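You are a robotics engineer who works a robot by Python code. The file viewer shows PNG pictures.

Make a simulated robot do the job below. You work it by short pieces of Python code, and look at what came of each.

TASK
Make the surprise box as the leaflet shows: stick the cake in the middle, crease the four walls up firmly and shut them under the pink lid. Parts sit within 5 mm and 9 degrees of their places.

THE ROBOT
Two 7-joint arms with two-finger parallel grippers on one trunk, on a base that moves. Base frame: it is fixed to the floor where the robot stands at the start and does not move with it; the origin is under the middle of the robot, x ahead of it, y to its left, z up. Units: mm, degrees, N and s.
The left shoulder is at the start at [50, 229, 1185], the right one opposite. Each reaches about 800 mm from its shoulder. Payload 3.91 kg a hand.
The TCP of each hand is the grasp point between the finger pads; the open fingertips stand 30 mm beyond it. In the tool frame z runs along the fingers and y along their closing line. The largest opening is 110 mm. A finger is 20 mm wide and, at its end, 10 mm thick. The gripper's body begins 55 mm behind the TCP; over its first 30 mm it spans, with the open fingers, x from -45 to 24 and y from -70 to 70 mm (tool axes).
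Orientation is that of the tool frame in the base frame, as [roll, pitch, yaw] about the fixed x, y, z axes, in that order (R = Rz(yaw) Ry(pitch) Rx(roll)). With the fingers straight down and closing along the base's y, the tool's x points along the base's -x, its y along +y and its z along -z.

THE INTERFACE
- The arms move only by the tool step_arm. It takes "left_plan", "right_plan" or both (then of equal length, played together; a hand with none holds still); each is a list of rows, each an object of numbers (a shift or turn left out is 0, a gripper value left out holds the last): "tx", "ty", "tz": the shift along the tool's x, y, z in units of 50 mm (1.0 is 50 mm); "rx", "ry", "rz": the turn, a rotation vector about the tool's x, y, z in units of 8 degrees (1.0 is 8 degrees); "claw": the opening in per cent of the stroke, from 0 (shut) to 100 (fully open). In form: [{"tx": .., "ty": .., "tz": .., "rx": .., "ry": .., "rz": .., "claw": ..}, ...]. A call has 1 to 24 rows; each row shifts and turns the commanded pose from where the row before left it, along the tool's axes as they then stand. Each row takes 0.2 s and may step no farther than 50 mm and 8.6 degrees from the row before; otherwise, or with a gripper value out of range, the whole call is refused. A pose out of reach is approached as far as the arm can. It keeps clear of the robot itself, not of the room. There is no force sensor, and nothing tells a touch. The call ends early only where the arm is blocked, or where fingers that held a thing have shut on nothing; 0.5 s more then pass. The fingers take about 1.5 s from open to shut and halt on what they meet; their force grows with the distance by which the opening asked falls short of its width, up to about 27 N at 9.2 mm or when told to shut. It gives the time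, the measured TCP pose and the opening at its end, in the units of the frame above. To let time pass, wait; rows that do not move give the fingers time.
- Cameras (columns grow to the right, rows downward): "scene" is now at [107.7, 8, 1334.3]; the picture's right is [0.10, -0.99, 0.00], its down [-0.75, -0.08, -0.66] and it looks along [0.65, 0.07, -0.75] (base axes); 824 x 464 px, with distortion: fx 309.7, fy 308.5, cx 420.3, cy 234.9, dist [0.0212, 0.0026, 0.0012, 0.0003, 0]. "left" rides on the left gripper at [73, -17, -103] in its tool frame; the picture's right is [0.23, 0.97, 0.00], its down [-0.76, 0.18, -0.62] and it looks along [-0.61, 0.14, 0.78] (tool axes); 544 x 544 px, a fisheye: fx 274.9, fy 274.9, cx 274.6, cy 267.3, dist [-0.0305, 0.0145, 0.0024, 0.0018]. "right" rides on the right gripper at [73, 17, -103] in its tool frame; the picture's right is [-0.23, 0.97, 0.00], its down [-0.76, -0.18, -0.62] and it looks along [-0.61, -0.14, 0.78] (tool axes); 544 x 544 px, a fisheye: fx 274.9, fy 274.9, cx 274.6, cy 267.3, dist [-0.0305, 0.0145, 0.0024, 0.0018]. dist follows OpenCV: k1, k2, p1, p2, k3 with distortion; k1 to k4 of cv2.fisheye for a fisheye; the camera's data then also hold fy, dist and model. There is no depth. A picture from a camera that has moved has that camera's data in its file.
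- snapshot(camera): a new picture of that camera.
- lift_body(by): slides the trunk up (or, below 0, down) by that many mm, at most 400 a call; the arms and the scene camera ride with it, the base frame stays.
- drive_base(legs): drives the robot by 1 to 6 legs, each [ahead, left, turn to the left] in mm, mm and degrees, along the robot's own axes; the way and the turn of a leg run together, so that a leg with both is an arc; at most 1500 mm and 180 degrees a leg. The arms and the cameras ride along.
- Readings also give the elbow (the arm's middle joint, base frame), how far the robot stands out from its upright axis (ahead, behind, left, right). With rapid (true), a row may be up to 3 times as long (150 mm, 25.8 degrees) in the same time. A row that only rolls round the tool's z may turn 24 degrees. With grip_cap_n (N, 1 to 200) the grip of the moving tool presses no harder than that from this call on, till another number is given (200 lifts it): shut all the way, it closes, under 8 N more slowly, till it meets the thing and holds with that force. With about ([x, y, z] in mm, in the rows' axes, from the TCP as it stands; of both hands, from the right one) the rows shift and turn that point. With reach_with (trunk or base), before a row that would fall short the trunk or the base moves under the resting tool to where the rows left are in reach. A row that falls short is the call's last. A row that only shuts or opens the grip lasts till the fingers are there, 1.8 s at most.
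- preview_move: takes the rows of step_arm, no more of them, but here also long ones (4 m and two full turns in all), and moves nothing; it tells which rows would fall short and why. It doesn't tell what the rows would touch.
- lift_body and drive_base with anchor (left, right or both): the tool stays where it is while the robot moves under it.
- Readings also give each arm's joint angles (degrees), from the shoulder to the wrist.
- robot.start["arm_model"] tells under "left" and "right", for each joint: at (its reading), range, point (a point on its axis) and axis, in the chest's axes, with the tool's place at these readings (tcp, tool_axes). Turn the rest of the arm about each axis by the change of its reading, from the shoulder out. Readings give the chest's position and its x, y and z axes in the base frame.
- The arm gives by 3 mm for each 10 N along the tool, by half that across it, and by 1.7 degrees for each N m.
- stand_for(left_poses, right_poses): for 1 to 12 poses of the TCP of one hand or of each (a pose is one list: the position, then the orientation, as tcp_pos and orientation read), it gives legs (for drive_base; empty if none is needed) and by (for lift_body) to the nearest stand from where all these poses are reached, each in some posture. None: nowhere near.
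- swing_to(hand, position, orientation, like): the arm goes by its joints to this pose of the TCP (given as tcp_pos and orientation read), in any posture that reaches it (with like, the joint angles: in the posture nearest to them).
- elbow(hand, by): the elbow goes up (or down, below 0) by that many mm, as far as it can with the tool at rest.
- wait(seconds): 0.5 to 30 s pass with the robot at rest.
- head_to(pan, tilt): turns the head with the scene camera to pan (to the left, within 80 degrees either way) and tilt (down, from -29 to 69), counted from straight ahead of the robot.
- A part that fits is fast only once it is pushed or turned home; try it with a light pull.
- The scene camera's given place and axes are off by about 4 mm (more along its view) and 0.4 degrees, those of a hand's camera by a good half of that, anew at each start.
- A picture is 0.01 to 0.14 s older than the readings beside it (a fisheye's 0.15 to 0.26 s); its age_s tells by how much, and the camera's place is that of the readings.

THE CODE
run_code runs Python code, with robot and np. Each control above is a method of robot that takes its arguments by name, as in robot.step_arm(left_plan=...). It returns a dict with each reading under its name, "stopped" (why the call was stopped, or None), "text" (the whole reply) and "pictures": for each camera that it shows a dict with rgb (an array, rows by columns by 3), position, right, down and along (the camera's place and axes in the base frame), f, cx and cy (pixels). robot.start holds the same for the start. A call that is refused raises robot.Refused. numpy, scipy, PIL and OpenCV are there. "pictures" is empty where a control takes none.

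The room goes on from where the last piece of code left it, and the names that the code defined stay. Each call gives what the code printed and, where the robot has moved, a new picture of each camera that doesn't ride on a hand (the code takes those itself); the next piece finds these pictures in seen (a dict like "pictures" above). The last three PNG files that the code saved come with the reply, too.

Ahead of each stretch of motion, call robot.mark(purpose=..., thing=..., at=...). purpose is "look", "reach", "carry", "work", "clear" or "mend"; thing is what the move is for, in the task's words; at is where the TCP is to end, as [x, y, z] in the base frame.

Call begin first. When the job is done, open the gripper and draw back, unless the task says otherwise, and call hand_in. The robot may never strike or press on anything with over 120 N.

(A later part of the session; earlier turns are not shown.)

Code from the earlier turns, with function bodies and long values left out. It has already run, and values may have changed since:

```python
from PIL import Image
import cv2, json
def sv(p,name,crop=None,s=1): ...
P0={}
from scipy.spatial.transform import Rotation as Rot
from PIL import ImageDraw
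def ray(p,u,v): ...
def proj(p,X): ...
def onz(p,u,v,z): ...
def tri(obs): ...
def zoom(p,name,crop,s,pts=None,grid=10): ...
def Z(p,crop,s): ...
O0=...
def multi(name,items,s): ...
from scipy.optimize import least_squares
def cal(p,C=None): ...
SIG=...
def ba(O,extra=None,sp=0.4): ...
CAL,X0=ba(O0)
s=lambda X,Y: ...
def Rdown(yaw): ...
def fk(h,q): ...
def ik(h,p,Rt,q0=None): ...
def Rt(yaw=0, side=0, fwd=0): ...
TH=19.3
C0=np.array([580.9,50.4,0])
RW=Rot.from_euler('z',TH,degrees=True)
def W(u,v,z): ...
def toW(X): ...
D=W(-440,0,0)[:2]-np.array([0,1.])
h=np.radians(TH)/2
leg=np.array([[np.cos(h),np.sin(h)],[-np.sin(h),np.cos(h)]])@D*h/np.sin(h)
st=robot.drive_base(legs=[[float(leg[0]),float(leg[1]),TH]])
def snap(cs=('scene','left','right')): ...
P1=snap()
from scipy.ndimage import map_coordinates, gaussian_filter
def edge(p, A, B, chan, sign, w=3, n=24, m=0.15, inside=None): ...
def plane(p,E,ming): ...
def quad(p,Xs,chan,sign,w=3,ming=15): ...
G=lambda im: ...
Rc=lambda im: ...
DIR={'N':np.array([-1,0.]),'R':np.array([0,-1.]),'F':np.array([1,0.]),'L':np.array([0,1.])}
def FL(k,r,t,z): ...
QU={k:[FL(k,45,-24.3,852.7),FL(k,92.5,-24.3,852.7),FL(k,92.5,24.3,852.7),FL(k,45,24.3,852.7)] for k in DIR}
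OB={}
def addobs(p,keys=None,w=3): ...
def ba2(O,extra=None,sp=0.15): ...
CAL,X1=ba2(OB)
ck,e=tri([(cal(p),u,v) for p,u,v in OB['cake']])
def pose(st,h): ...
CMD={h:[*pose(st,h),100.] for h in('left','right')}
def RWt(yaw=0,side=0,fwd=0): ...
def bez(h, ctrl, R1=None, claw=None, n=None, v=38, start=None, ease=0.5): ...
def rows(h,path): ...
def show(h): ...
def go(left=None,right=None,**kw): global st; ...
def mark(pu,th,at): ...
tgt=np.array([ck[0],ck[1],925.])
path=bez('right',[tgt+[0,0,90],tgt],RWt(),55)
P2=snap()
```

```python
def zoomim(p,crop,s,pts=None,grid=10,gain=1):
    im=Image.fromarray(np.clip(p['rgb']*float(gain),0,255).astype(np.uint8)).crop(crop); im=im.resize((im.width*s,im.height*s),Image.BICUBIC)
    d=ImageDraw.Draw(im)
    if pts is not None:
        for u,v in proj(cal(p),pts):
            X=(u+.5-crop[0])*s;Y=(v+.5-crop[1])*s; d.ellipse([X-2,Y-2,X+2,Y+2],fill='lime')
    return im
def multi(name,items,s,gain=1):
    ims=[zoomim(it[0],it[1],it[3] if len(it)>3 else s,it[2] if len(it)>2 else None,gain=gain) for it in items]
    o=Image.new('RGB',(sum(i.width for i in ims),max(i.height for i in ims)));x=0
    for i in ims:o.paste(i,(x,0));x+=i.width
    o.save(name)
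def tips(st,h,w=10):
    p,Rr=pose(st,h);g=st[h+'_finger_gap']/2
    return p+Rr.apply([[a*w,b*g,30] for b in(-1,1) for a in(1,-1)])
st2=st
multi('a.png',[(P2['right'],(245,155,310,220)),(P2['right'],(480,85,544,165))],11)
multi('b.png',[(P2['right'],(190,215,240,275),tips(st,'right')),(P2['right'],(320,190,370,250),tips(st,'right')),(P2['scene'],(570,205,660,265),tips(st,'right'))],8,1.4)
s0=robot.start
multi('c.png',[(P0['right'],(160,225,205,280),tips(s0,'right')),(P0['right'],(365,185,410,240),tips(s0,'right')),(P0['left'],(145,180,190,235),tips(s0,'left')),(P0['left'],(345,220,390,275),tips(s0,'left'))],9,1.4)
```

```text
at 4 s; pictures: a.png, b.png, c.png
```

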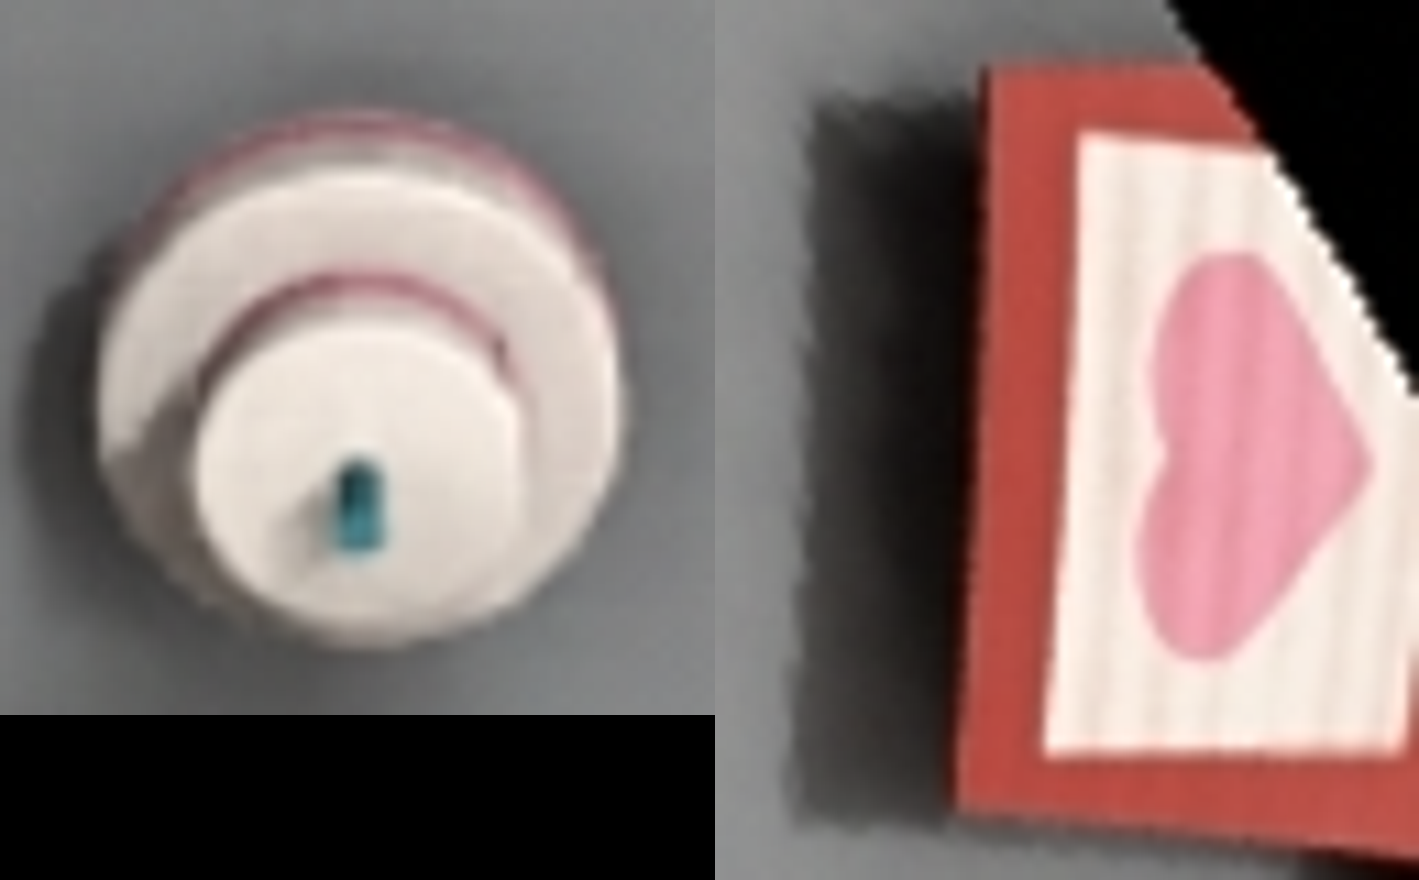

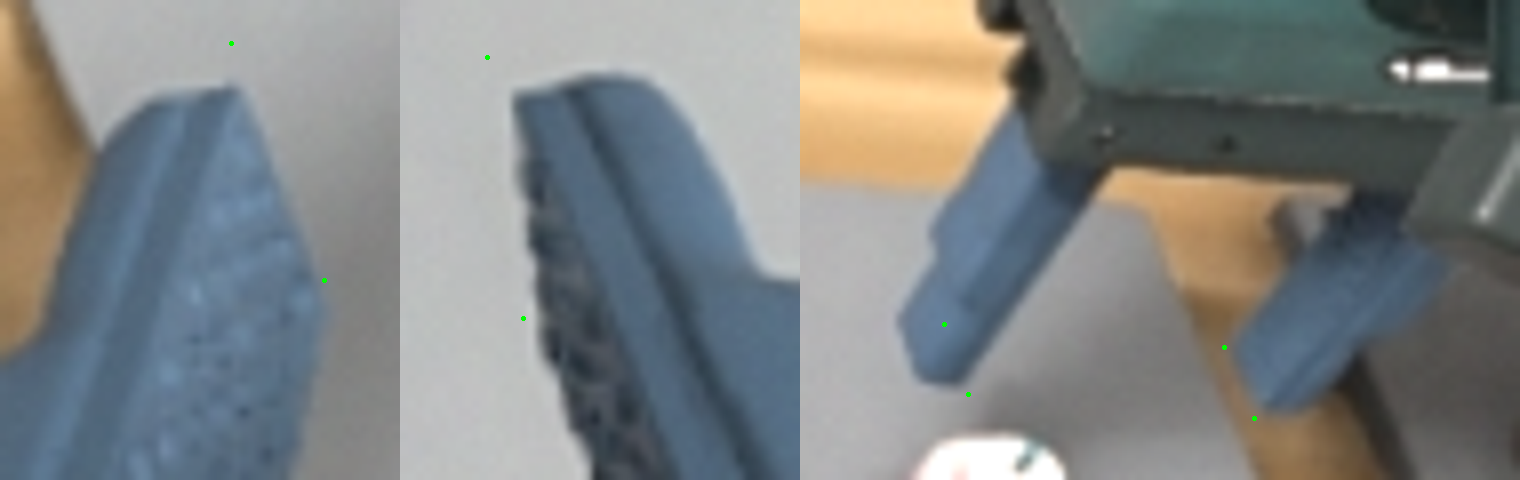

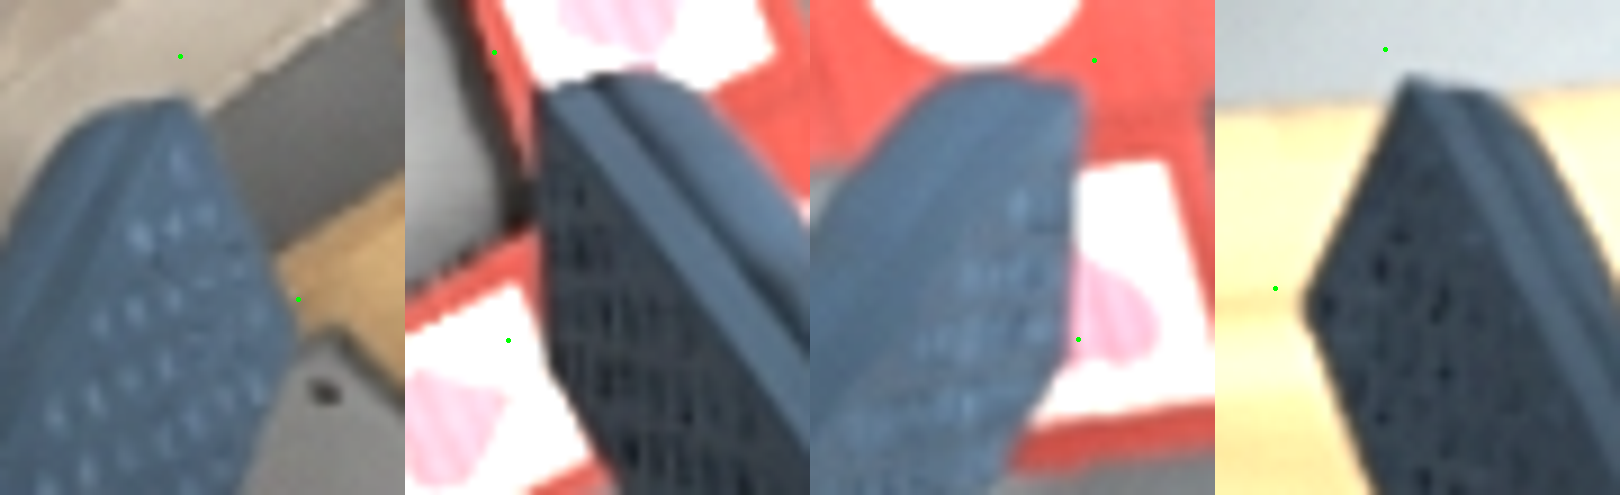

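```python
TO=[] # tool-fixed observations: (state,hand,index,pic,u,v)
def T(s,h,i,o): TO.append((s,h,i,*o))
a=Z(P2['right'],(190,215),8);b=Z(P2['right'],(320,190),8)
T(st2,'right',0,a(238,85));T(st2,'right',1,a(330,313));T(st2,'right',2,b(113,92))
a=Z(P0['right'],(160,225),9);b=Z(P0['right'],(365,185),9)
for i,o in enumerate([a(188,96),a(300,332),b(128,90),b(142,366)]):T(s0,'right',i,o)
a=Z(P0['left'],(145,180),9);b=Z(P0['left'],(345,220),9)
for i,o in enumerate([a(275,87),a(260,358),b(193,74),b(84,305)]):T(s0,'left',i,o)
a=Z(P0['scene'],(515,40),8);b=Z(P0['scene'],(635,70),8)
T(s0,'right',2,a(190,944));T(s0,'right',0,b(152,757));T(s0,'right',1,b(98,668))
a=Z(P2['scene'],(570,205),8)
T(st2,'right',2,a(160,385));T(st2,'right',0,a(462,412));T(st2,'right',1,a(432,345))
a=Z(P2['right'],(245,155),11);b=Z(P2['right'],(480,85),11)
OB['cake'].append(a(358,478));OB['R1'].append(b(1080-715,130));OB['R2'].append(b(1043-715,757))
FG=np.array([10,0,30.])
def ba3(O,sp=0.15):
    global FG
    ks=[k for k in O if len(O[k])>1];cs=list(SIG);pics={id(p):p for k in ks for p,_,_ in O[k]};ids=list(pics)
    by={i:[(j,u,v) for j,k in enumerate(ks) for p,u,v in O[k] if id(p)==i] for i in ids}
    n=len(ids);x0=np.concatenate([CAL[c] for c in cs]+[FG,np.zeros(6*n)]+[tri([(cal(p),u,v) for p,u,v in O[k]])[0] for k in ks])
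    def f(x):
        C={c:x[6*i:6*i+6] for i,c in enumerate(cs)};g=x[18:21];N=x[21:21+6*n].reshape(-1,6);X=x[21+6*n:].reshape(-1,3)
        r=[C[c]/SIG[c] for c in cs]+[(g-[10,0,30])/[1,1,2],(N/[.5,.5,.5,.07,.07,.07]).ravel()]
        for a,i in enumerate(ids):
            p=pics[i];b=np.array(by[i]);q=cal(p,{p['cam']:C[p['cam']]+N[a]})
            r.append(((proj(q,X[b[:,0].astype(int)])-b[:,1:])/sp).ravel())
        for s,h,i,p,u,v in TO:
            o,Rr=pose(s,h);Xt=o+Rr.apply([g[0]*(1-2*(i%2)),(s[h+'_finger_gap']/2+g[1])*(-1 if i<2 else 1),g[2]])
            r.append((proj(cal(p,C),Xt)[0]-[u,v])/(0.8 if p['cam']=='scene' else 0.8))
        return np.concatenate(r)
    s=least_squares(f,x0,loss='soft_l1',f_scale=2);x=s.x;FG=x[18:21]
    print('rms',np.sqrt(np.mean(s.fun[21+6*n:]**2)),'noise',np.sqrt(np.mean(s.fun[21:21+6*n]**2)),'tips',np.sqrt(np.mean(s.fun[-2*len(TO):]**2)),'FG',FG)
    sd=np.sqrt(np.diag(np.linalg.inv(s.jac.T@s.jac)));print('sd cal',sd[:21],'sd pt',sd[21+6*n:24+6*n])
    for a,i in enumerate(ids): pics[i]['noise']=x[21+6*a:27+6*a]
    return {c:x[6*i:6*i+6] for i,c in enumerate(cs)},dict(zip(ks,x[21+6*n:].reshape(-1,3)))
for s_,P in((s0,P0),(st2,P2)):
    for h in('left','right'):
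        o,Rr=pose(s_,h);print(h,Rr.inv().apply(P[h]['position']-o),Rr.inv().apply(P[h]['along']))
CAL,X1=ba3(OB);print(CAL)
for k in sorted(X1): print(k,toW(X1[k]).round(1))
```

```text
left [  72.7   -17.32 -104.33] [-0.61  0.14  0.78]
right [  73.78   17.1  -103.87] [-0.61 -0.14  0.78]
left [  73.44  -17.88 -102.23] [-0.6   0.14  0.78]
right [  71.85   16.52 -101.87] [-0.61 -0.14  0.78]
rms 0.5104750669147826 noise 0.5168093639489258 tips 0.5207806494755999 FG [ 9.67  0.76 28.7 ]
sd cal [0.93 1.29 1.26 0.12 0.09 0.09 0.42 0.91 1.31 0.13 0.11 0.08 0.32 0.89 1.32 0.1  0.09 0.08 0.16 0.32 1.4 ] sd pt [0.65 0.46 1.59]
{'scene': array([ 2.96,  3.15, -3.06, -0.38,  0.49, -0.08]), 'left': array([ 2.11,  1.74, -2.41,  0.12,  0.32,  0.1 ]), 'right': array([-1.67, -2.72,  3.36,  0.09, -0.29,  0.  ])}
F0 [ 48.4 -25.  844.3]
F1 [ 96.6 -25.1 844.4]
F2 [ 96.6  24.  844.5]
F3 [ 48.3  24.2 844.4]
L0 [ 27.2  45.4 844.6]
L1 [ 27.1  93.4 844.6]
L2 [-21.9  93.6 844.6]
L3 [-22.1  45.4 844.6]
N0 [-43.1  24.2 844.5]
N1 [-91.6  24.4 844.5]
N2 [-91.3 -24.8 844.6]
N3 [-43.1 -24.9 844.4]
R0 [-22.1 -46.1 844.4]
R1 [-21.9 -94.8 844.2]
R2 [ 27.1 -94.8 844.3]
R3 [ 27.2 -46.2 844.3]
cake [  35.2 -296.8  855.8]
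lid0 [ -5.6 319.5 857.7]
lid1 [ 16.8 243.6 857.6]
lid2 [-59.  221.2 858.1]
lid3 [-81.4 297.  858.1]
at 4 s; pictures: none, as the robot has not moved
```

```python
print(P1['left']['position'],P2['left']['position'],P1['left']['along'],P2['left']['along'],P1['scene']['position'],P2['scene']['position'])
print(toW(P1['right']['position']),toW(P2['right']['position']),toW([580.5,-104.9,1175.7]),toW(CMD['right'][0]))
ck=X1['cake']
def circ(c,r,z,n=24): return [[c[0]+r*np.cos(a),c[1]+r*np.sin(a),z] for a in np.arange(n)*2*np.pi/n]
pts=circ(ck,10.5,855.8)+circ(ck,17,845)+circ(ck,17,832.5)
multi('a.png',[(P2['right'],(245,155,310,220),pts,11),(P2['scene'],(578,252,610,284),pts,22)],11)
# mat corners
BmR=lambda im:im[...,2]-im[...,0]
MQ=[onz(cal(P0['scene']),*uv,832.5) for uv in(s(156,543),s(107,838),s(1188,631),s(1017,416))] if callable(s) else None
multi('b.png',[(p,tuple(int(x) for x in np.r_[proj(cal(p),MQ[3])[0].round()-12,proj(cal(p),MQ[3])[0].round()+12]),[MQ[3]]) for p in(P0['scene'],P0['left'],P1['scene'],P1['right'],P2['right'])],12)
for k in('lid_bn+','lid_bn-','knob','N+','N-','Lf','Ln','Rf','Rn'):
    x,e=tri([(cal(p),u,v) for p,u,v in O0[k]]);print(k,toW(x),e)
```

```text
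[ 505.6  220.  1223.7] [ 505.5  220.  1223.9] [ 0.53  0.33 -0.78] [ 0.53  0.33 -0.78] [ 262.7  -53.  1334.3] [ 262.7  -53.1 1334.3]
[-125.32 -129.14 1278.7 ] [ -37.01 -278.73 1028.5 ] [ -51.71 -146.44 1175.7 ] [  36.05 -295.52  925.  ]
lid_bn+ [-87.02 300.34 832.8 ] [0.5, 0.2, 0.5]
lid_bn- [-62.18 215.78 834.1 ] [0.9, 0.2, 1.1]
knob [-32.7  270.61 872.6 ] [0.4, 0.4, 0.5]
N+ [-101.62   28.7   844.1 ] [0.6, 0.2, 0.4]
N- [-101.33  -29.15  844.8 ] [0.5, 0.3, 0.7]
Lf [ 30.54 104.16 846.2 ] [0.3, 0.1, 0.2]
Ln [-26.52 103.69 844.2 ] [0.5, 0.4, 0.2]
Rf [  31.37 -104.97  844.3 ] [0.8, 0.6, 0.3]
Rn [ -26.19 -104.73  843.3 ] [0.4, 0.2, 0.4]
at 4 s; pictures: a.png, b.png
```

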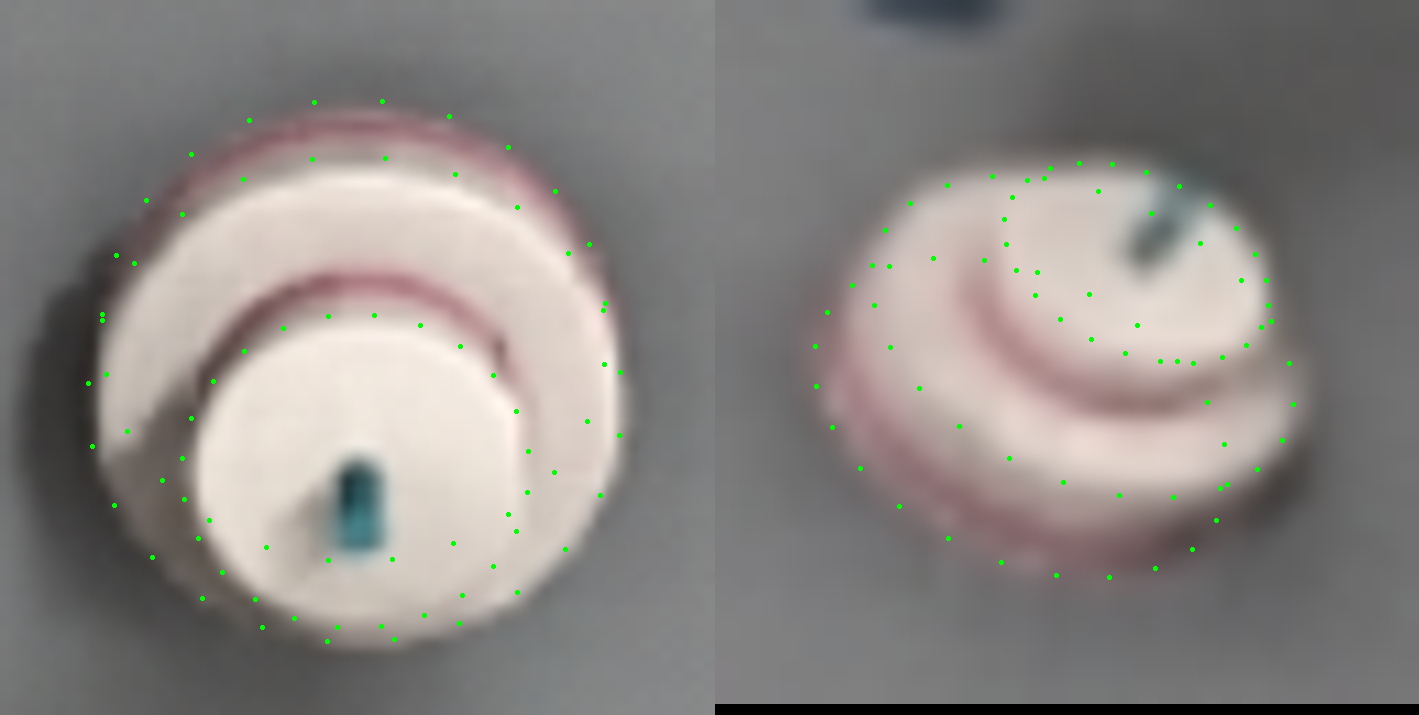

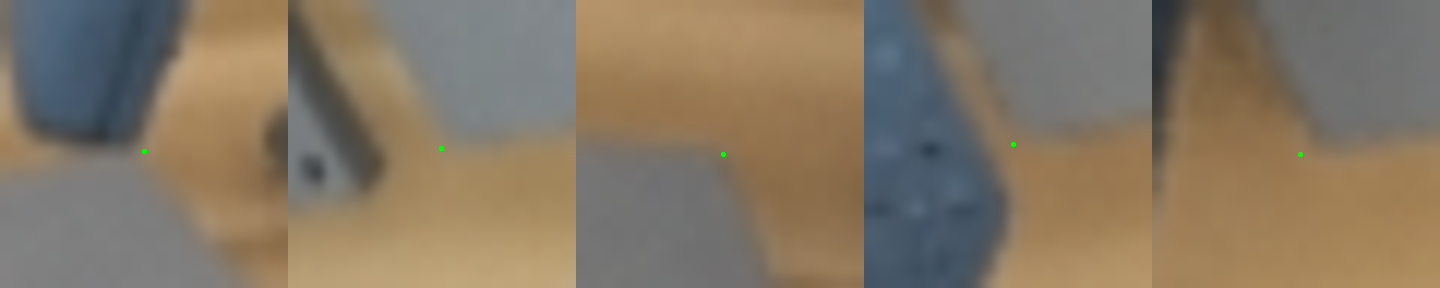

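```python
def tcpc(p):
    # TCP pose from a hand camera's reported place
    h=p['cam'];_,Rr=pose(st,h);return p['position']-Rr.apply([73,17 if h=='right' else -17,-103])
tgt=np.array([ck[0],ck[1],866.5])
mark('reach','cake',tgt)
path=bez('right',[tgt],v=16);path+=[[tgt,RWt(),0]]
go(right=path,grip_cap_n=15)
P3=snap(('right',));print(toW(tcpc(P3['right'])))
multi('a.png',[(P3['right'],(190,150,380,340),circ(ck,10,855.8))],4)
if 28<st['right_finger_gap']<36:
    CC=np.mean([X1[k+str(i)] for k in DIR for i in range(4)],0);print(toW(CC))
    t2=np.array([CC[0],CC[1],898.])
    mark('carry','cake',t2)
    go(right=bez('right',[tgt+[0,0,85],t2+[0,0,60],t2],v=30))
    P4=snap();print(toW(tcpc(P4['right'])))
    sv(P4['right'],'b.png',None,2)
```

```text
right W [  34.6 -297.8  866.7] err [-0.6 -1.   0.2] rot err [-0.1  0.1 -0.1] gap 32.2 q [74.9, 54.0, -92.3, 92.6, -99.7, 76.2, -140.0] t 7.3 stop None
[  34.12 -297.47  867.1 ]
[  2.58  -0.45 844.45]
right W [  1.   -1.7 897.6] err [-1.6 -1.3 -0.4] rot err [-0.1  0.1 -0.1] gap 32.2 q [77.2, 13.9, -91.5, 88.1, -102.2, 85.3, -105.0] t 10.2 stop None
[  2.9   -2.05 896.6 ]
at 10 s; pictures: scene, a.png, b.png
```

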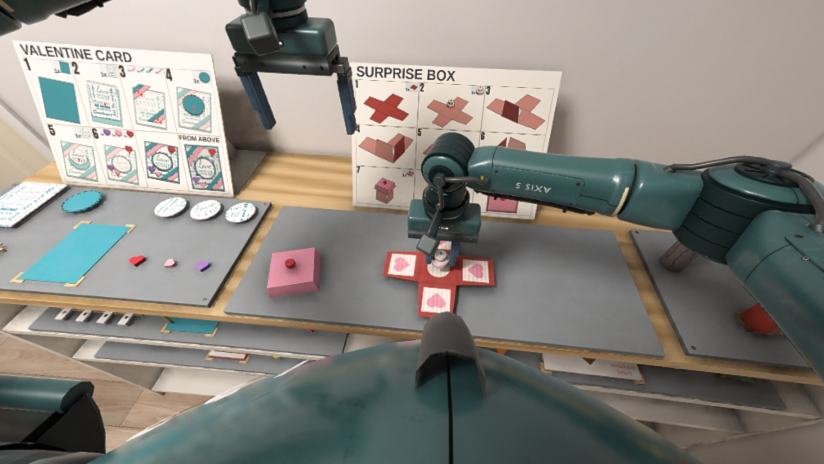

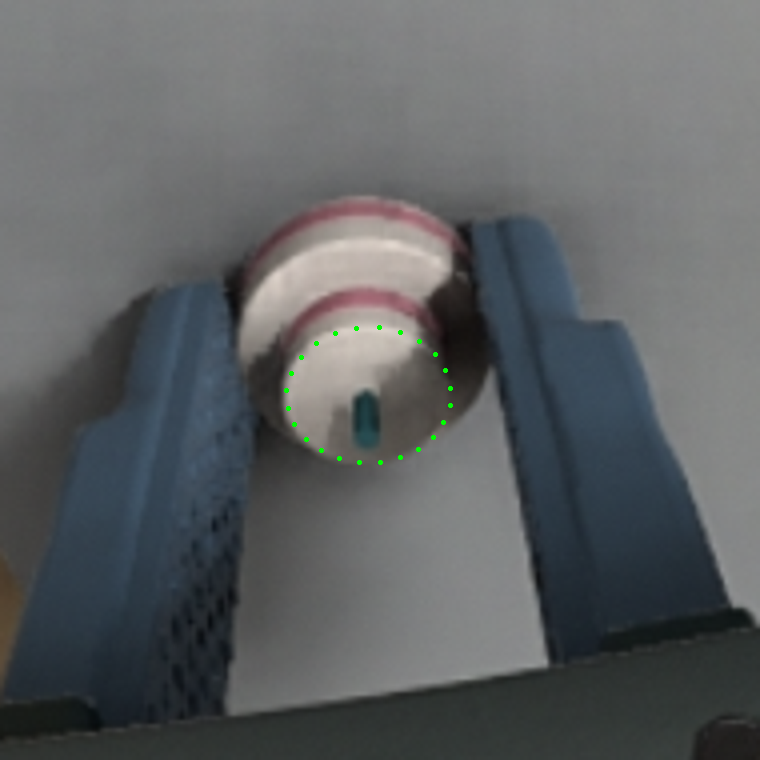

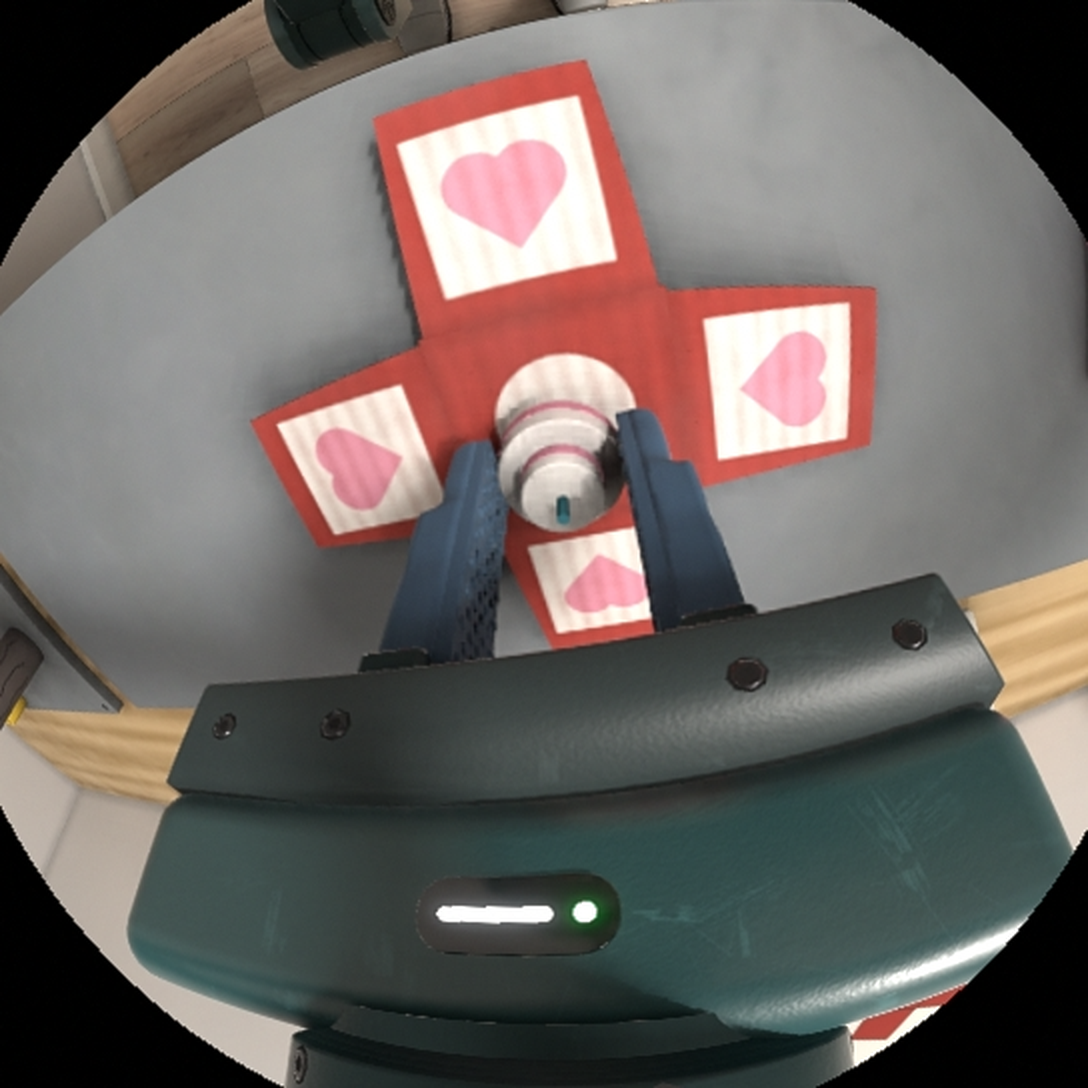

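```python
st4=st
for k in DIR: QU[k]=[X1[k+str(i)] for i in range(4)]
QU['lid']=[X1['lid'+str(i)] for i in range(4)]
addobs(P4['right'],'NRL',w=5)
OB['cake'].append(Z(P3['right'],(190,150),4)(365.5,398))
CAL,X1=ba3(OB);print(CAL)
CC=np.mean([X1[k+str(i)] for k in DIR for i in range(4)],0);print('centre',toW(CC),'cake',toW(X1['cake']))
def caln(p): return cal(p,{p['cam']:CAL[p['cam']]+p.get('noise',0)})
q=caln(P4['right']);zc=CC[2]
for n,(u,v) in {'N-':(373,118),'N+':(586,59),'cN+':(660,287),'cN-':(421,341),'Ln':(876,288),'Lf':(871,445),'Rn':(250,422),'Rf':(319,548)}.items(): print(n,toW(onz(q,u/2-.5,v/2-.5,zc))-toW(CC))
q3=caln(P3['right']);A3=np.stack([q3['right'],q3['down'],q3['along']],1);A4=np.stack([q['right'],q['down'],q['along']],1)
ckh=q['position']+A4@A3.T@(X1['cake']-q3['position']);print('cake top now rel',toW(ckh)-toW(CC))
multi('a.png',[(P4['right'],(190,130,380,320),circ(ckh,10,ckh[2]))],5)
```

```text
right N [[1.2, 1.0], [1.3, 2.5], [2.5, 1.6], [2.3, 0.7]]
right R [[2.2, 0.9], [2.8, 0.3], [2.4, -0.3], [1.3, -0.3]]
right L [[0.8, -0.1], [0.3, 0.1], [0.2, 1.1], [1.1, 1.2]]
rms 0.5678647113878138 noise 0.6075227086449877 tips 0.5387814493048246 FG [ 9.69  0.87 28.76]
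sd cal [0.9  1.27 1.24 0.11 0.09 0.08 0.4  0.89 1.29 0.11 0.1  0.08 0.29 0.87 1.29 0.09 0.08 0.07 0.16 0.31 1.38] sd pt [0.57 0.38 1.54]
{'scene': array([ 2.55,  3.28, -3.28, -0.37,  0.51, -0.06]), 'left': array([ 2.11,  1.57, -2.49,  0.06,  0.34,  0.12]), 'right': array([-1.53, -2.71,  2.9 ,  0.07, -0.37,  0.01])}
centre [  2.91  -0.26 843.88] cake [  35.68 -297.31  854.89]
N- [-104.03  -28.21    0.  ]
N+ [-104.     29.06    0.  ]
cN+ [-36.04  35.02   0.  ]
cN- [-36.08 -35.22   0.  ]
Ln [-28.48 104.34   0.  ]
Lf [ 28.88 104.78   0.  ]
Rn [ -28.65 -103.99    0.  ]
Rf [  28.59 -103.94    0.  ]
cake top now rel [ 0.88 -1.76 41.19]
at 10 s; pictures: a.png
```

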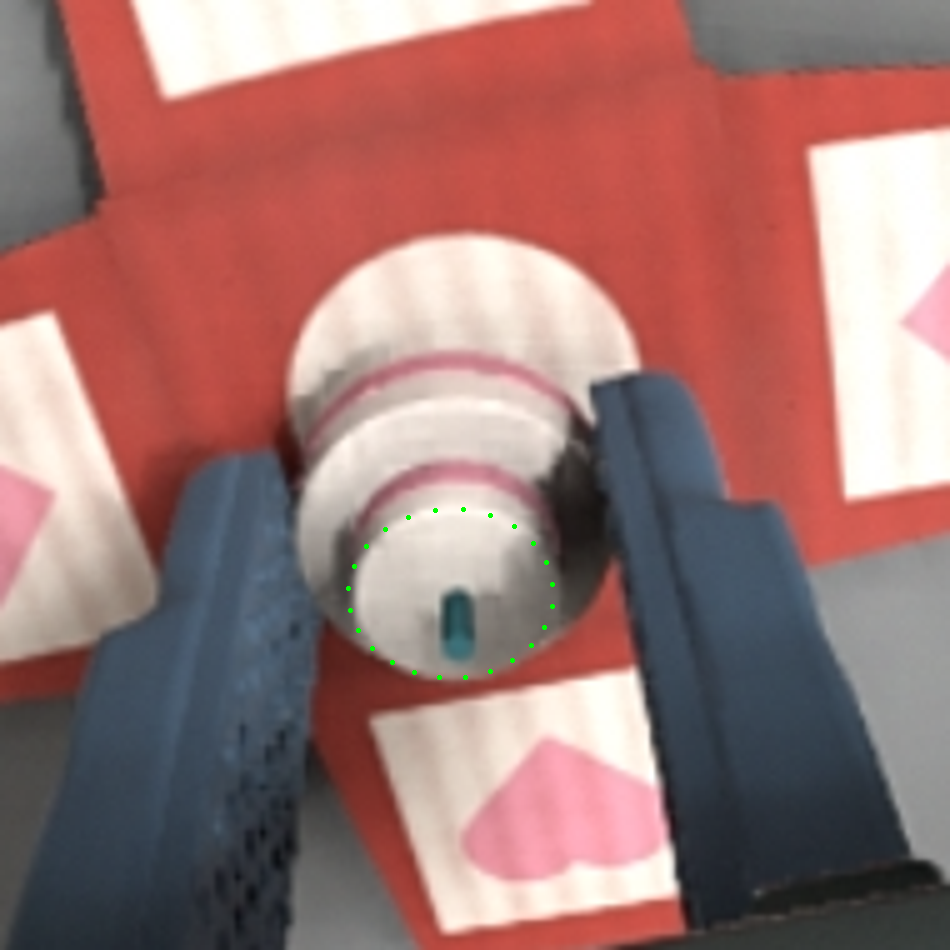

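```python
def dW(u,v,z): return RW.apply([u,v,z])
t3=CMD['right'][0]+dW(-.9,1.2,-16);t4=t3+[0,0,-5.5]
mark('work','cake',t4)
path=bez('right',[t3],n=3);path+=bez('right',[t4],n=3,start=path[-1]);path+=[path[-1]]*3
go(right=path)
P5=snap();print(toW(tcpc(P5['right'])))
for k in DIR: QU[k]=[X1[k+str(i)] for i in range(4)]
def locate(p,keys,w=4):
    # camera shift that explains the known panels
    ob=[(QU[k][i],x[1:]) for k in keys for i,x in enumerate(quad(p,QU[k],Rc if k=='lid' else G,1,w,ming=10 if k=='lid' else 25)) if x]
    X=np.array([o[0] for o in ob]);uv=np.array([o[1] for o in ob]);c=p['cam']
    r=least_squares(lambda n:np.r_[((proj(cal(p,{c:CAL[c]+n}),X)-uv)/.15).ravel(),n/[3,3,3,.1,.1,.1]],np.zeros(6))
    p['noise']=r.x;q=caln(p);d=q['position']-cal(p)['position']
    print('locate',len(ob),'rms',np.sqrt(np.mean(r.fun**2)).round(2),'shift',RW.inv().apply(d));return d
d=locate(P5['right'],'NRL');print('tcp by picture',toW(tcpc(P5['right'])+d),'cmd',toW(CMD['right'][0]))
d=locate(P4['right'],'NRL');print('before',toW(tcpc(P4['right'])+d))
multi('a.png',[(P5['right'],(190,130,380,320),circ(CC,10,CC[2]+23))],5)
```

```text
right W [  1.7  -0.2 879.4] err [ 0.1 -0.9  2.9] rot err [ 0.   0.1 -0.1] gap 32.2 q [75.7, 13.4, -92.6, 86.9, -103.6, 83.5, -105.3] t 12.0 stop None
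[ -0.03   0.32 879.57]
locate 12 rms 0.64 shift [ 1.52 -1.09 -0.71]
tcp by picture [  1.48  -0.76 878.86] cmd [  1.68   0.75 876.5 ]
locate 12 rms 0.66 shift [-0.64 -0.29  0.72]
before [  2.26  -2.16 897.3 ]
at 12 s; pictures: scene, a.png
```

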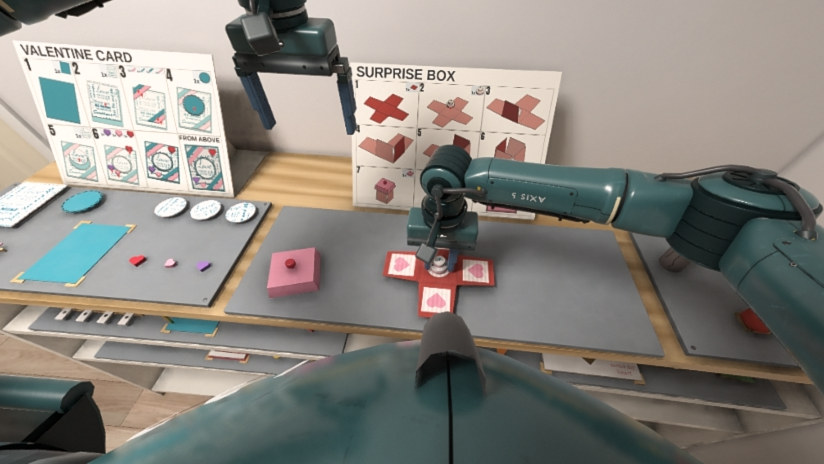

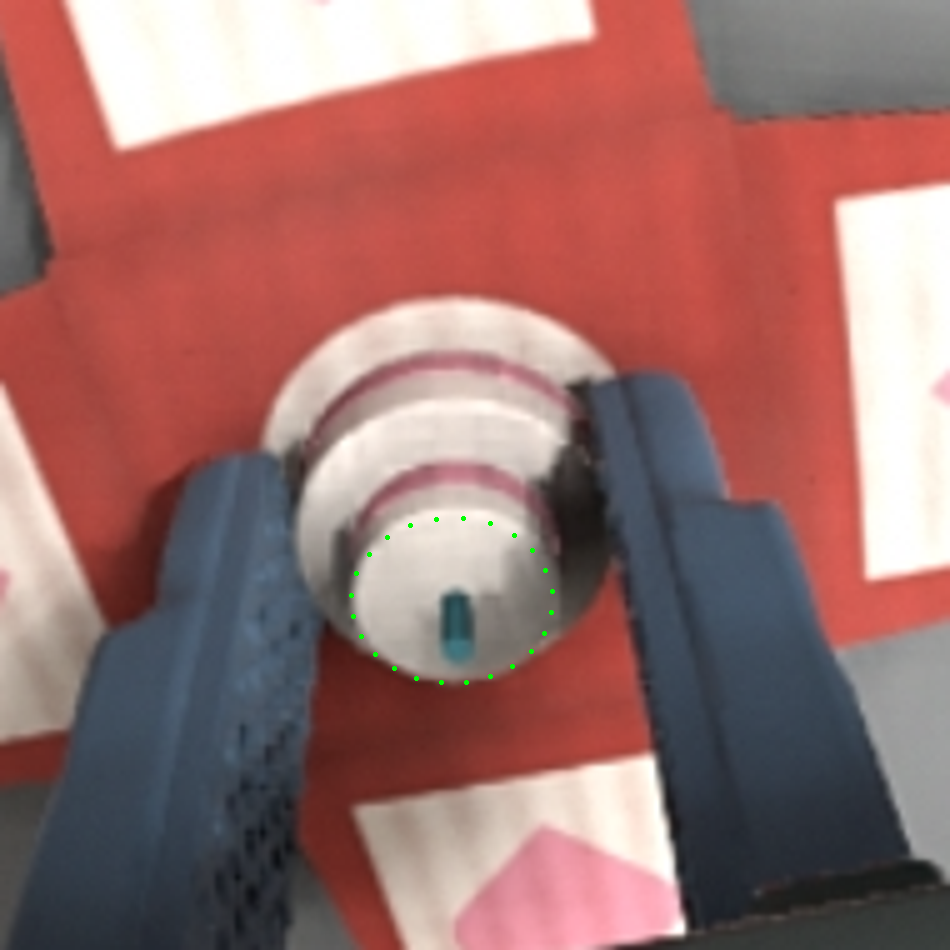

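```python
t5=CMD['right'][0].copy();t5[2]=880.7
mark('work','cake',t5)
go(right=bez('right',[t5],n=2))
P6=snap(('right',))
d=locate(P6['right'],'NRL');print('tcp by picture',toW(tcpc(P6['right'])+d),'cmd',toW(CMD['right'][0]))
multi('a.png',[(P5['right'],(235,180,330,275)),(P6['right'],(235,180,330,275))],8)
def shift(a,b,c):
    A=cv2.cvtColor(a['rgb'],cv2.COLOR_RGB2GRAY)[c[1]:c[3],c[0]:c[2]].astype(np.float32);B=cv2.cvtColor(b['rgb'],cv2.COLOR_RGB2GRAY)[c[1]:c[3],c[0]:c[2]].astype(np.float32)
    return cv2.findTransformECC(A,B,np.eye(2,3,dtype=np.float32),cv2.MOTION_TRANSLATION)[1][:,2]
for n,c in {'cake':(265,203,295,230),'candle':(273,243,289,266),'heartN':(215,60,290,130),'heartL':(360,155,420,220)}.items(): print(n,shift(P5['right'],P6['right'],c),shift(P4['right'],P6['right'],c) if n[0]=='c' else '')
```

```text
right W [  1.8  -0.2 879.4] err [ 0.2 -1.  -1.3] rot err [-0.1  0.1 -0.1] gap 32.2 q [75.7, 13.4, -92.6, 87.0, -103.6, 83.6, -105.2] t 12.6 stop None
locate 12 rms 0.79 shift [ 1.46 -0.99 -0.73]
tcp by picture [  1.61  -0.91 878.97] cmd [  1.68   0.75 880.7 ]
cake [0.01 0.01] [-0.74  0.65]
candle [0.   0.02] [-0.08  0.37]
heartN [ 0.02 -0.02] 
heartL [0.05 0.02]
at 13 s; pictures: scene, a.png
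```

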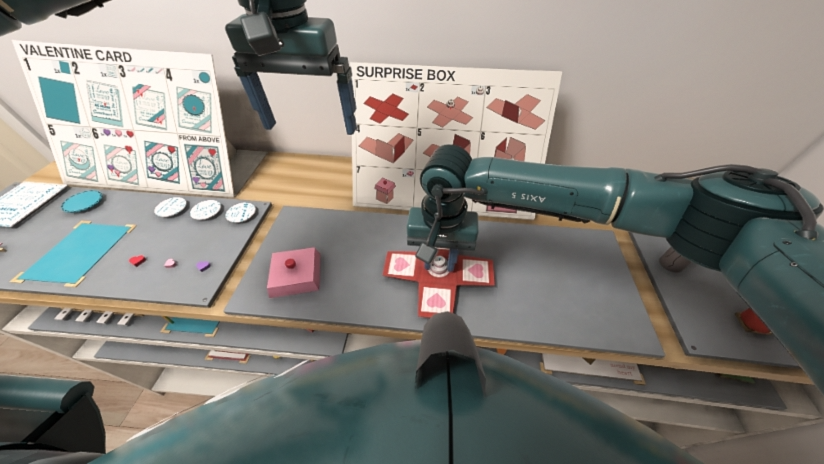

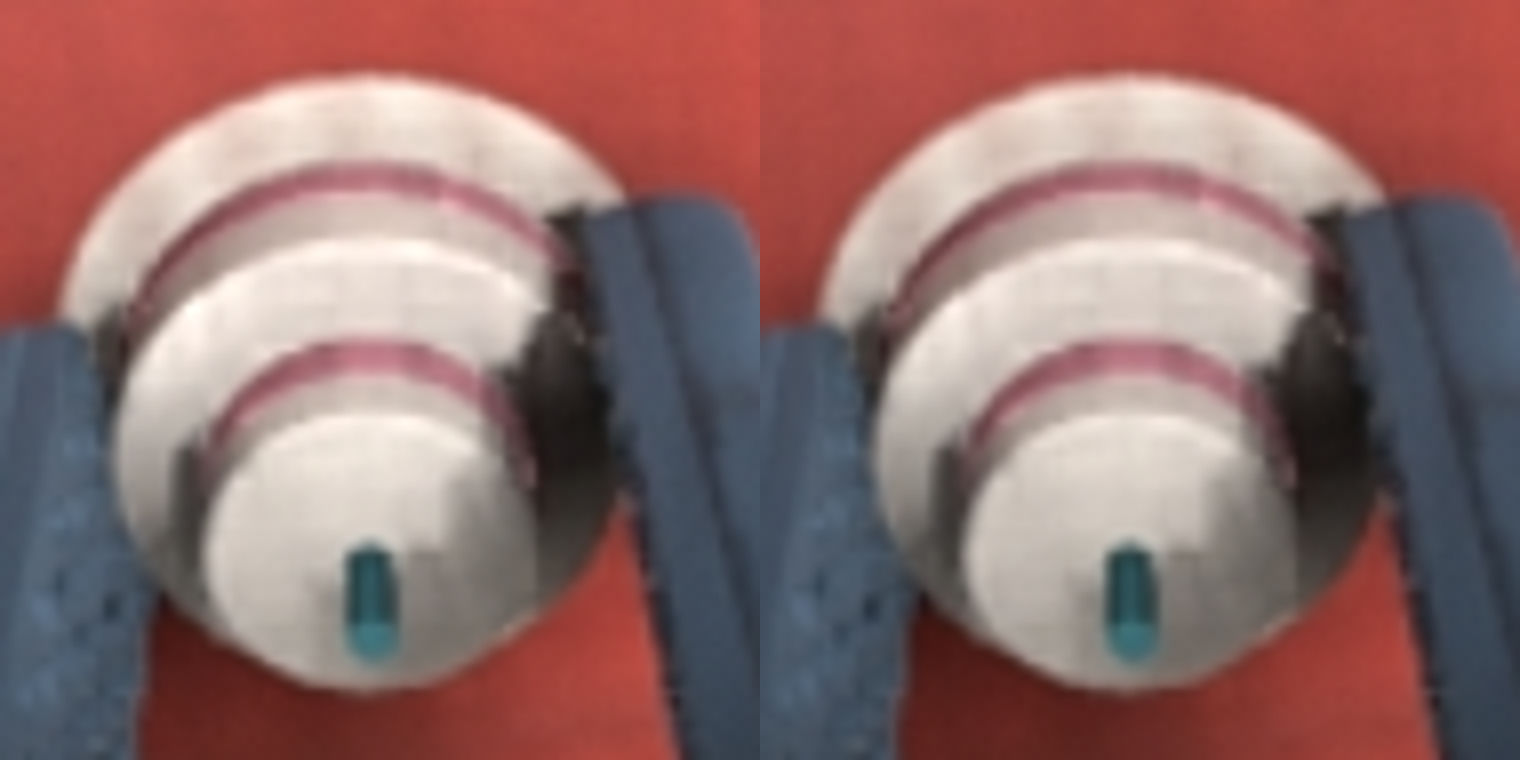

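```python
CW=toW(CC);Z0=CC[2];RH=36.;LF=68.
def B(k,r,t,h):
    d=DIR[k];e=np.array([-d[1],d[0]]);return CC+dW(*(d*r+e*t),h)
def scoop_pose(k,r,h,Rr,sgn,claw=100,t=0):
    # TCP pose that puts the inner tip edge of finger sgn at (r,h) of flap k
    return [B(k,r,t,h)-Rr.apply([0,sgn*(claw*.55+.4),29.4]),Rr,claw]
ch=np.array(st['chest position'])
def ikw(h,ps,q0=None): return ik(h,RW.inv().apply(ps[0]-ch),RW.inv()*ps[1],q0)
for n,h,k,Rr,sg in [('N r-90','right','N',RWt(-90,40),-1),('N r+90','right','N',RWt(90,-40),1),('R','right','R',RWt(0,40),-1),
   ('F l30','left','F',RWt(90,30),-1),('F l25','left','F',RWt(90,25),-1),('F l20','left','F',RWt(90,20),-1),('L','left','L',RWt(0,-40),1)]:
    for r,hh in((112,-4),(80,40),(7,50)):
        q0=list(st['right_joint angles']);
        if k=='F' or n=='N r-90':q0[6]=-20
        print(n,r,*ikw(h,scoop_pose(k,r,hh,Rr,sg),q0))
for Rr,sg in((RWt(-90,40),-1),(RWt(90,-40),1)):
    ps=scoop_pose('N',114,10,Rr,sg);p0=CMD['right'][0]
    path=bez('right',[p0+[0,0,45]],n=2,claw=100);path+=bez('right',[p0+[0,0,90],ps[0]+[0,0,50],ps[0]],Rr,start=path[-1])
    path+=[scoop_pose('N',r,hh,Rr,sg) for r,hh in((102,-4),(80,40),(36,58),(7,50))]
    print(len(path),robot.preview_move(right_plan=rows('right',path))['text'])
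```

```text
N r-90 112 [  70.   13. -105.  123. -154.  101.   21.] 0.0 [ 337. -281. -108.]
N r-90 80 [  76.   15.  -99.  122. -146.   99.   17.] 0.0 [ 346. -289.  -75.]
N r-90 7 [  80.   17.  -96.  111. -143.   89.    7.] 0.0 [ 347. -299.  -57.]
N r+90 112 [  95.    2. -124.  123. -138.   85. -136.] 0.0 [ 360. -224.   14.]
N r+90 80 [  99.    7. -117.  122. -133.   83. -145.] 0.0 [ 357. -251.   39.]
N r+90 7 [  99.   11. -116.  111. -131.   75. -158.] 0.0 [ 355. -271.   41.]
R 112 [  58.   46.  -74.  101.  -85.   56. -137.] 0.0 [ 249. -437. -116.]
R 80 [  63.   42.  -73.  103.  -86.   59. -128.] 0.0 [ 269. -422. -106.]
R 7 [  65.   30.  -75.  100.  -92.   60. -119.] 0.0 [ 304. -370. -111.]
F l30 112 [ 77. -18. -83.   8. -89. 104. -64.] 11.3 [332. 116. -63.]
F l30 80 [ 78.  -4. -81.  38. -84. 109. -45.] 0.0 [352. 186. -61.]
F l30 7 [ 76.   8. -83.  70. -78. 104. -26.] 0.0 [351. 253. -71.]
F l25 112 [ 76. -13. -83.  19. -91. 102. -58.] 0.0 [340. 141. -69.]
F l25 80 [ 78.   0. -83.  49. -85. 104. -40.] 0.0 [354. 211. -62.]
F l25 7 [ 77.  10. -84.  76. -80. 101. -23.] 0.0 [351. 264. -68.]
F l20 112 [ 75.  -4. -85.  38. -91.  97. -48.] 0.0 [348. 186. -76.]
F l20 80 [ 78.   4. -84.  58. -87. 100. -35.] 0.0 [354. 230. -62.]
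F l20 7 [ 77.  12. -85.  82. -84.  97. -20.] 0.0 [350. 274. -65.]
L 112 [  58.   46.  -74.  101.  -85.   56. -137.] 0.0 [ 249.  437. -116.]
L 80 [  63.   42.  -73.  103.  -86.   59. -128.] 0.0 [ 269.  422. -105.]
L 7 [  65.   31.  -75.  100.  -92.   60. -119.] 0.0 [ 304.  370. -111.]
21 every row is in reach
21 every row is in reach
at 13 s; pictures: scene
```

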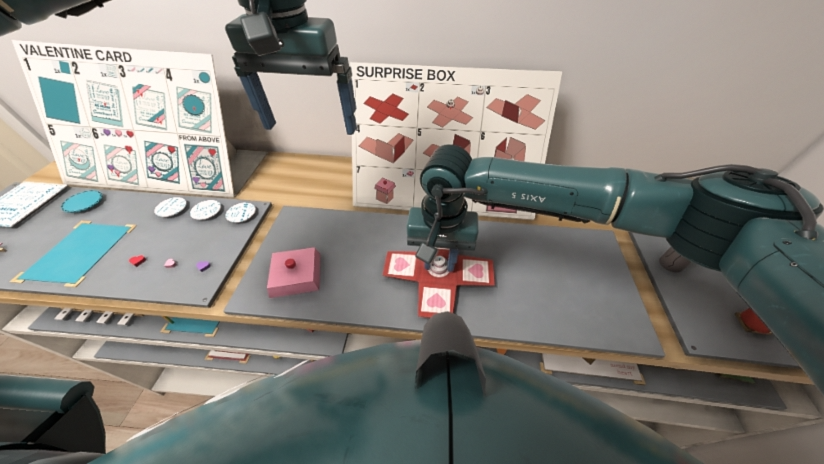

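```python
def fingerpts(ps):
    p,Rr,c=ps;g=c*.55
    return p+Rr.apply([[x,s*(g+y),z] for s in(-1,1) for x in(-10,10) for y,z in((0,30),(10,30),(16,8))])
def clear(path):
    for ps in path:
        F=toW(fingerpts(ps))-CW;print('  lowest',F[:6][F[:6,2].argmin()].round(0),F[6:][F[6:,2].argmin()].round(0))
RN=RWt(90,-40);ps=scoop_pose('N',112,3,RN,1);p0=CMD['right'][0]
path=[[p0,CMD['right'][1],50]]
path+=bez('right',[p0+[0,0,42]],n=2,claw=100,ease=0);path+=bez('right',[p0+[0,0,85],ps[0]+dW(-10,0,45),ps[0]],RN,start=path[-1],n=15,ease=.4)
clear(path)
mark('reach','front wall',ps[0]);go(right=path)
P7=snap();sv(P7['right'],'a.png',None,2);sv(P7['left'],'b.png',(40,0,300,200),4)
```

```text
lowest [  9. -26.   7.] [ 9. 29.  7.]
  lowest [  9. -54.  28.] [ 9. 56. 28.]
  lowest [  9. -54.  49.] [ 9. 56. 49.]
  lowest [ -7. -55.  56.] [-15.  64.  53.]
  lowest [ -4. -56.  64.] [-22.  62.  57.]
  lowest [ -3. -57.  71.] [-32.  59.  60.]
  lowest [ -4. -57.  78.] [-43.  55.  61.]
  lowest [ -6. -56.  84.] [-56.  50.  60.]
  lowest [ -8. -54.  88.] [-70.  44.  58.]
  lowest [-11. -51.  91.] [-82.  38.  54.]
  lowest [-14. -47.  93.] [-94.  31.  49.]
  lowest [-18. -42.  93.] [-104.   24.   42.]
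  lowest [-22. -37.  92.] [-113.   17.   35.]
  lowest [-25. -31.  90.] [-119.   10.   27.]
  lowest [-28. -25.  86.] [-123.    4.   19.]
  lowest [-29. -20.  82.] [-123.   -2.   10.]
  lowest [-28. -14.  77.] [-122.   -6.    3.]
  lowest [-27.  10.  74.] [-119.   10.   -4.]
right W [-86.7  -0.4 905. ] err [-1.1 -0.1 -0. ] rot err [-0.1 -0.1  0.3] gap 109.9 q [93.4, 3.8, -121.2, 123.9, -138.2, 87.6, -138.5] t 17.1 stop None
at 17 s; pictures: scene, a.png, b.png
```

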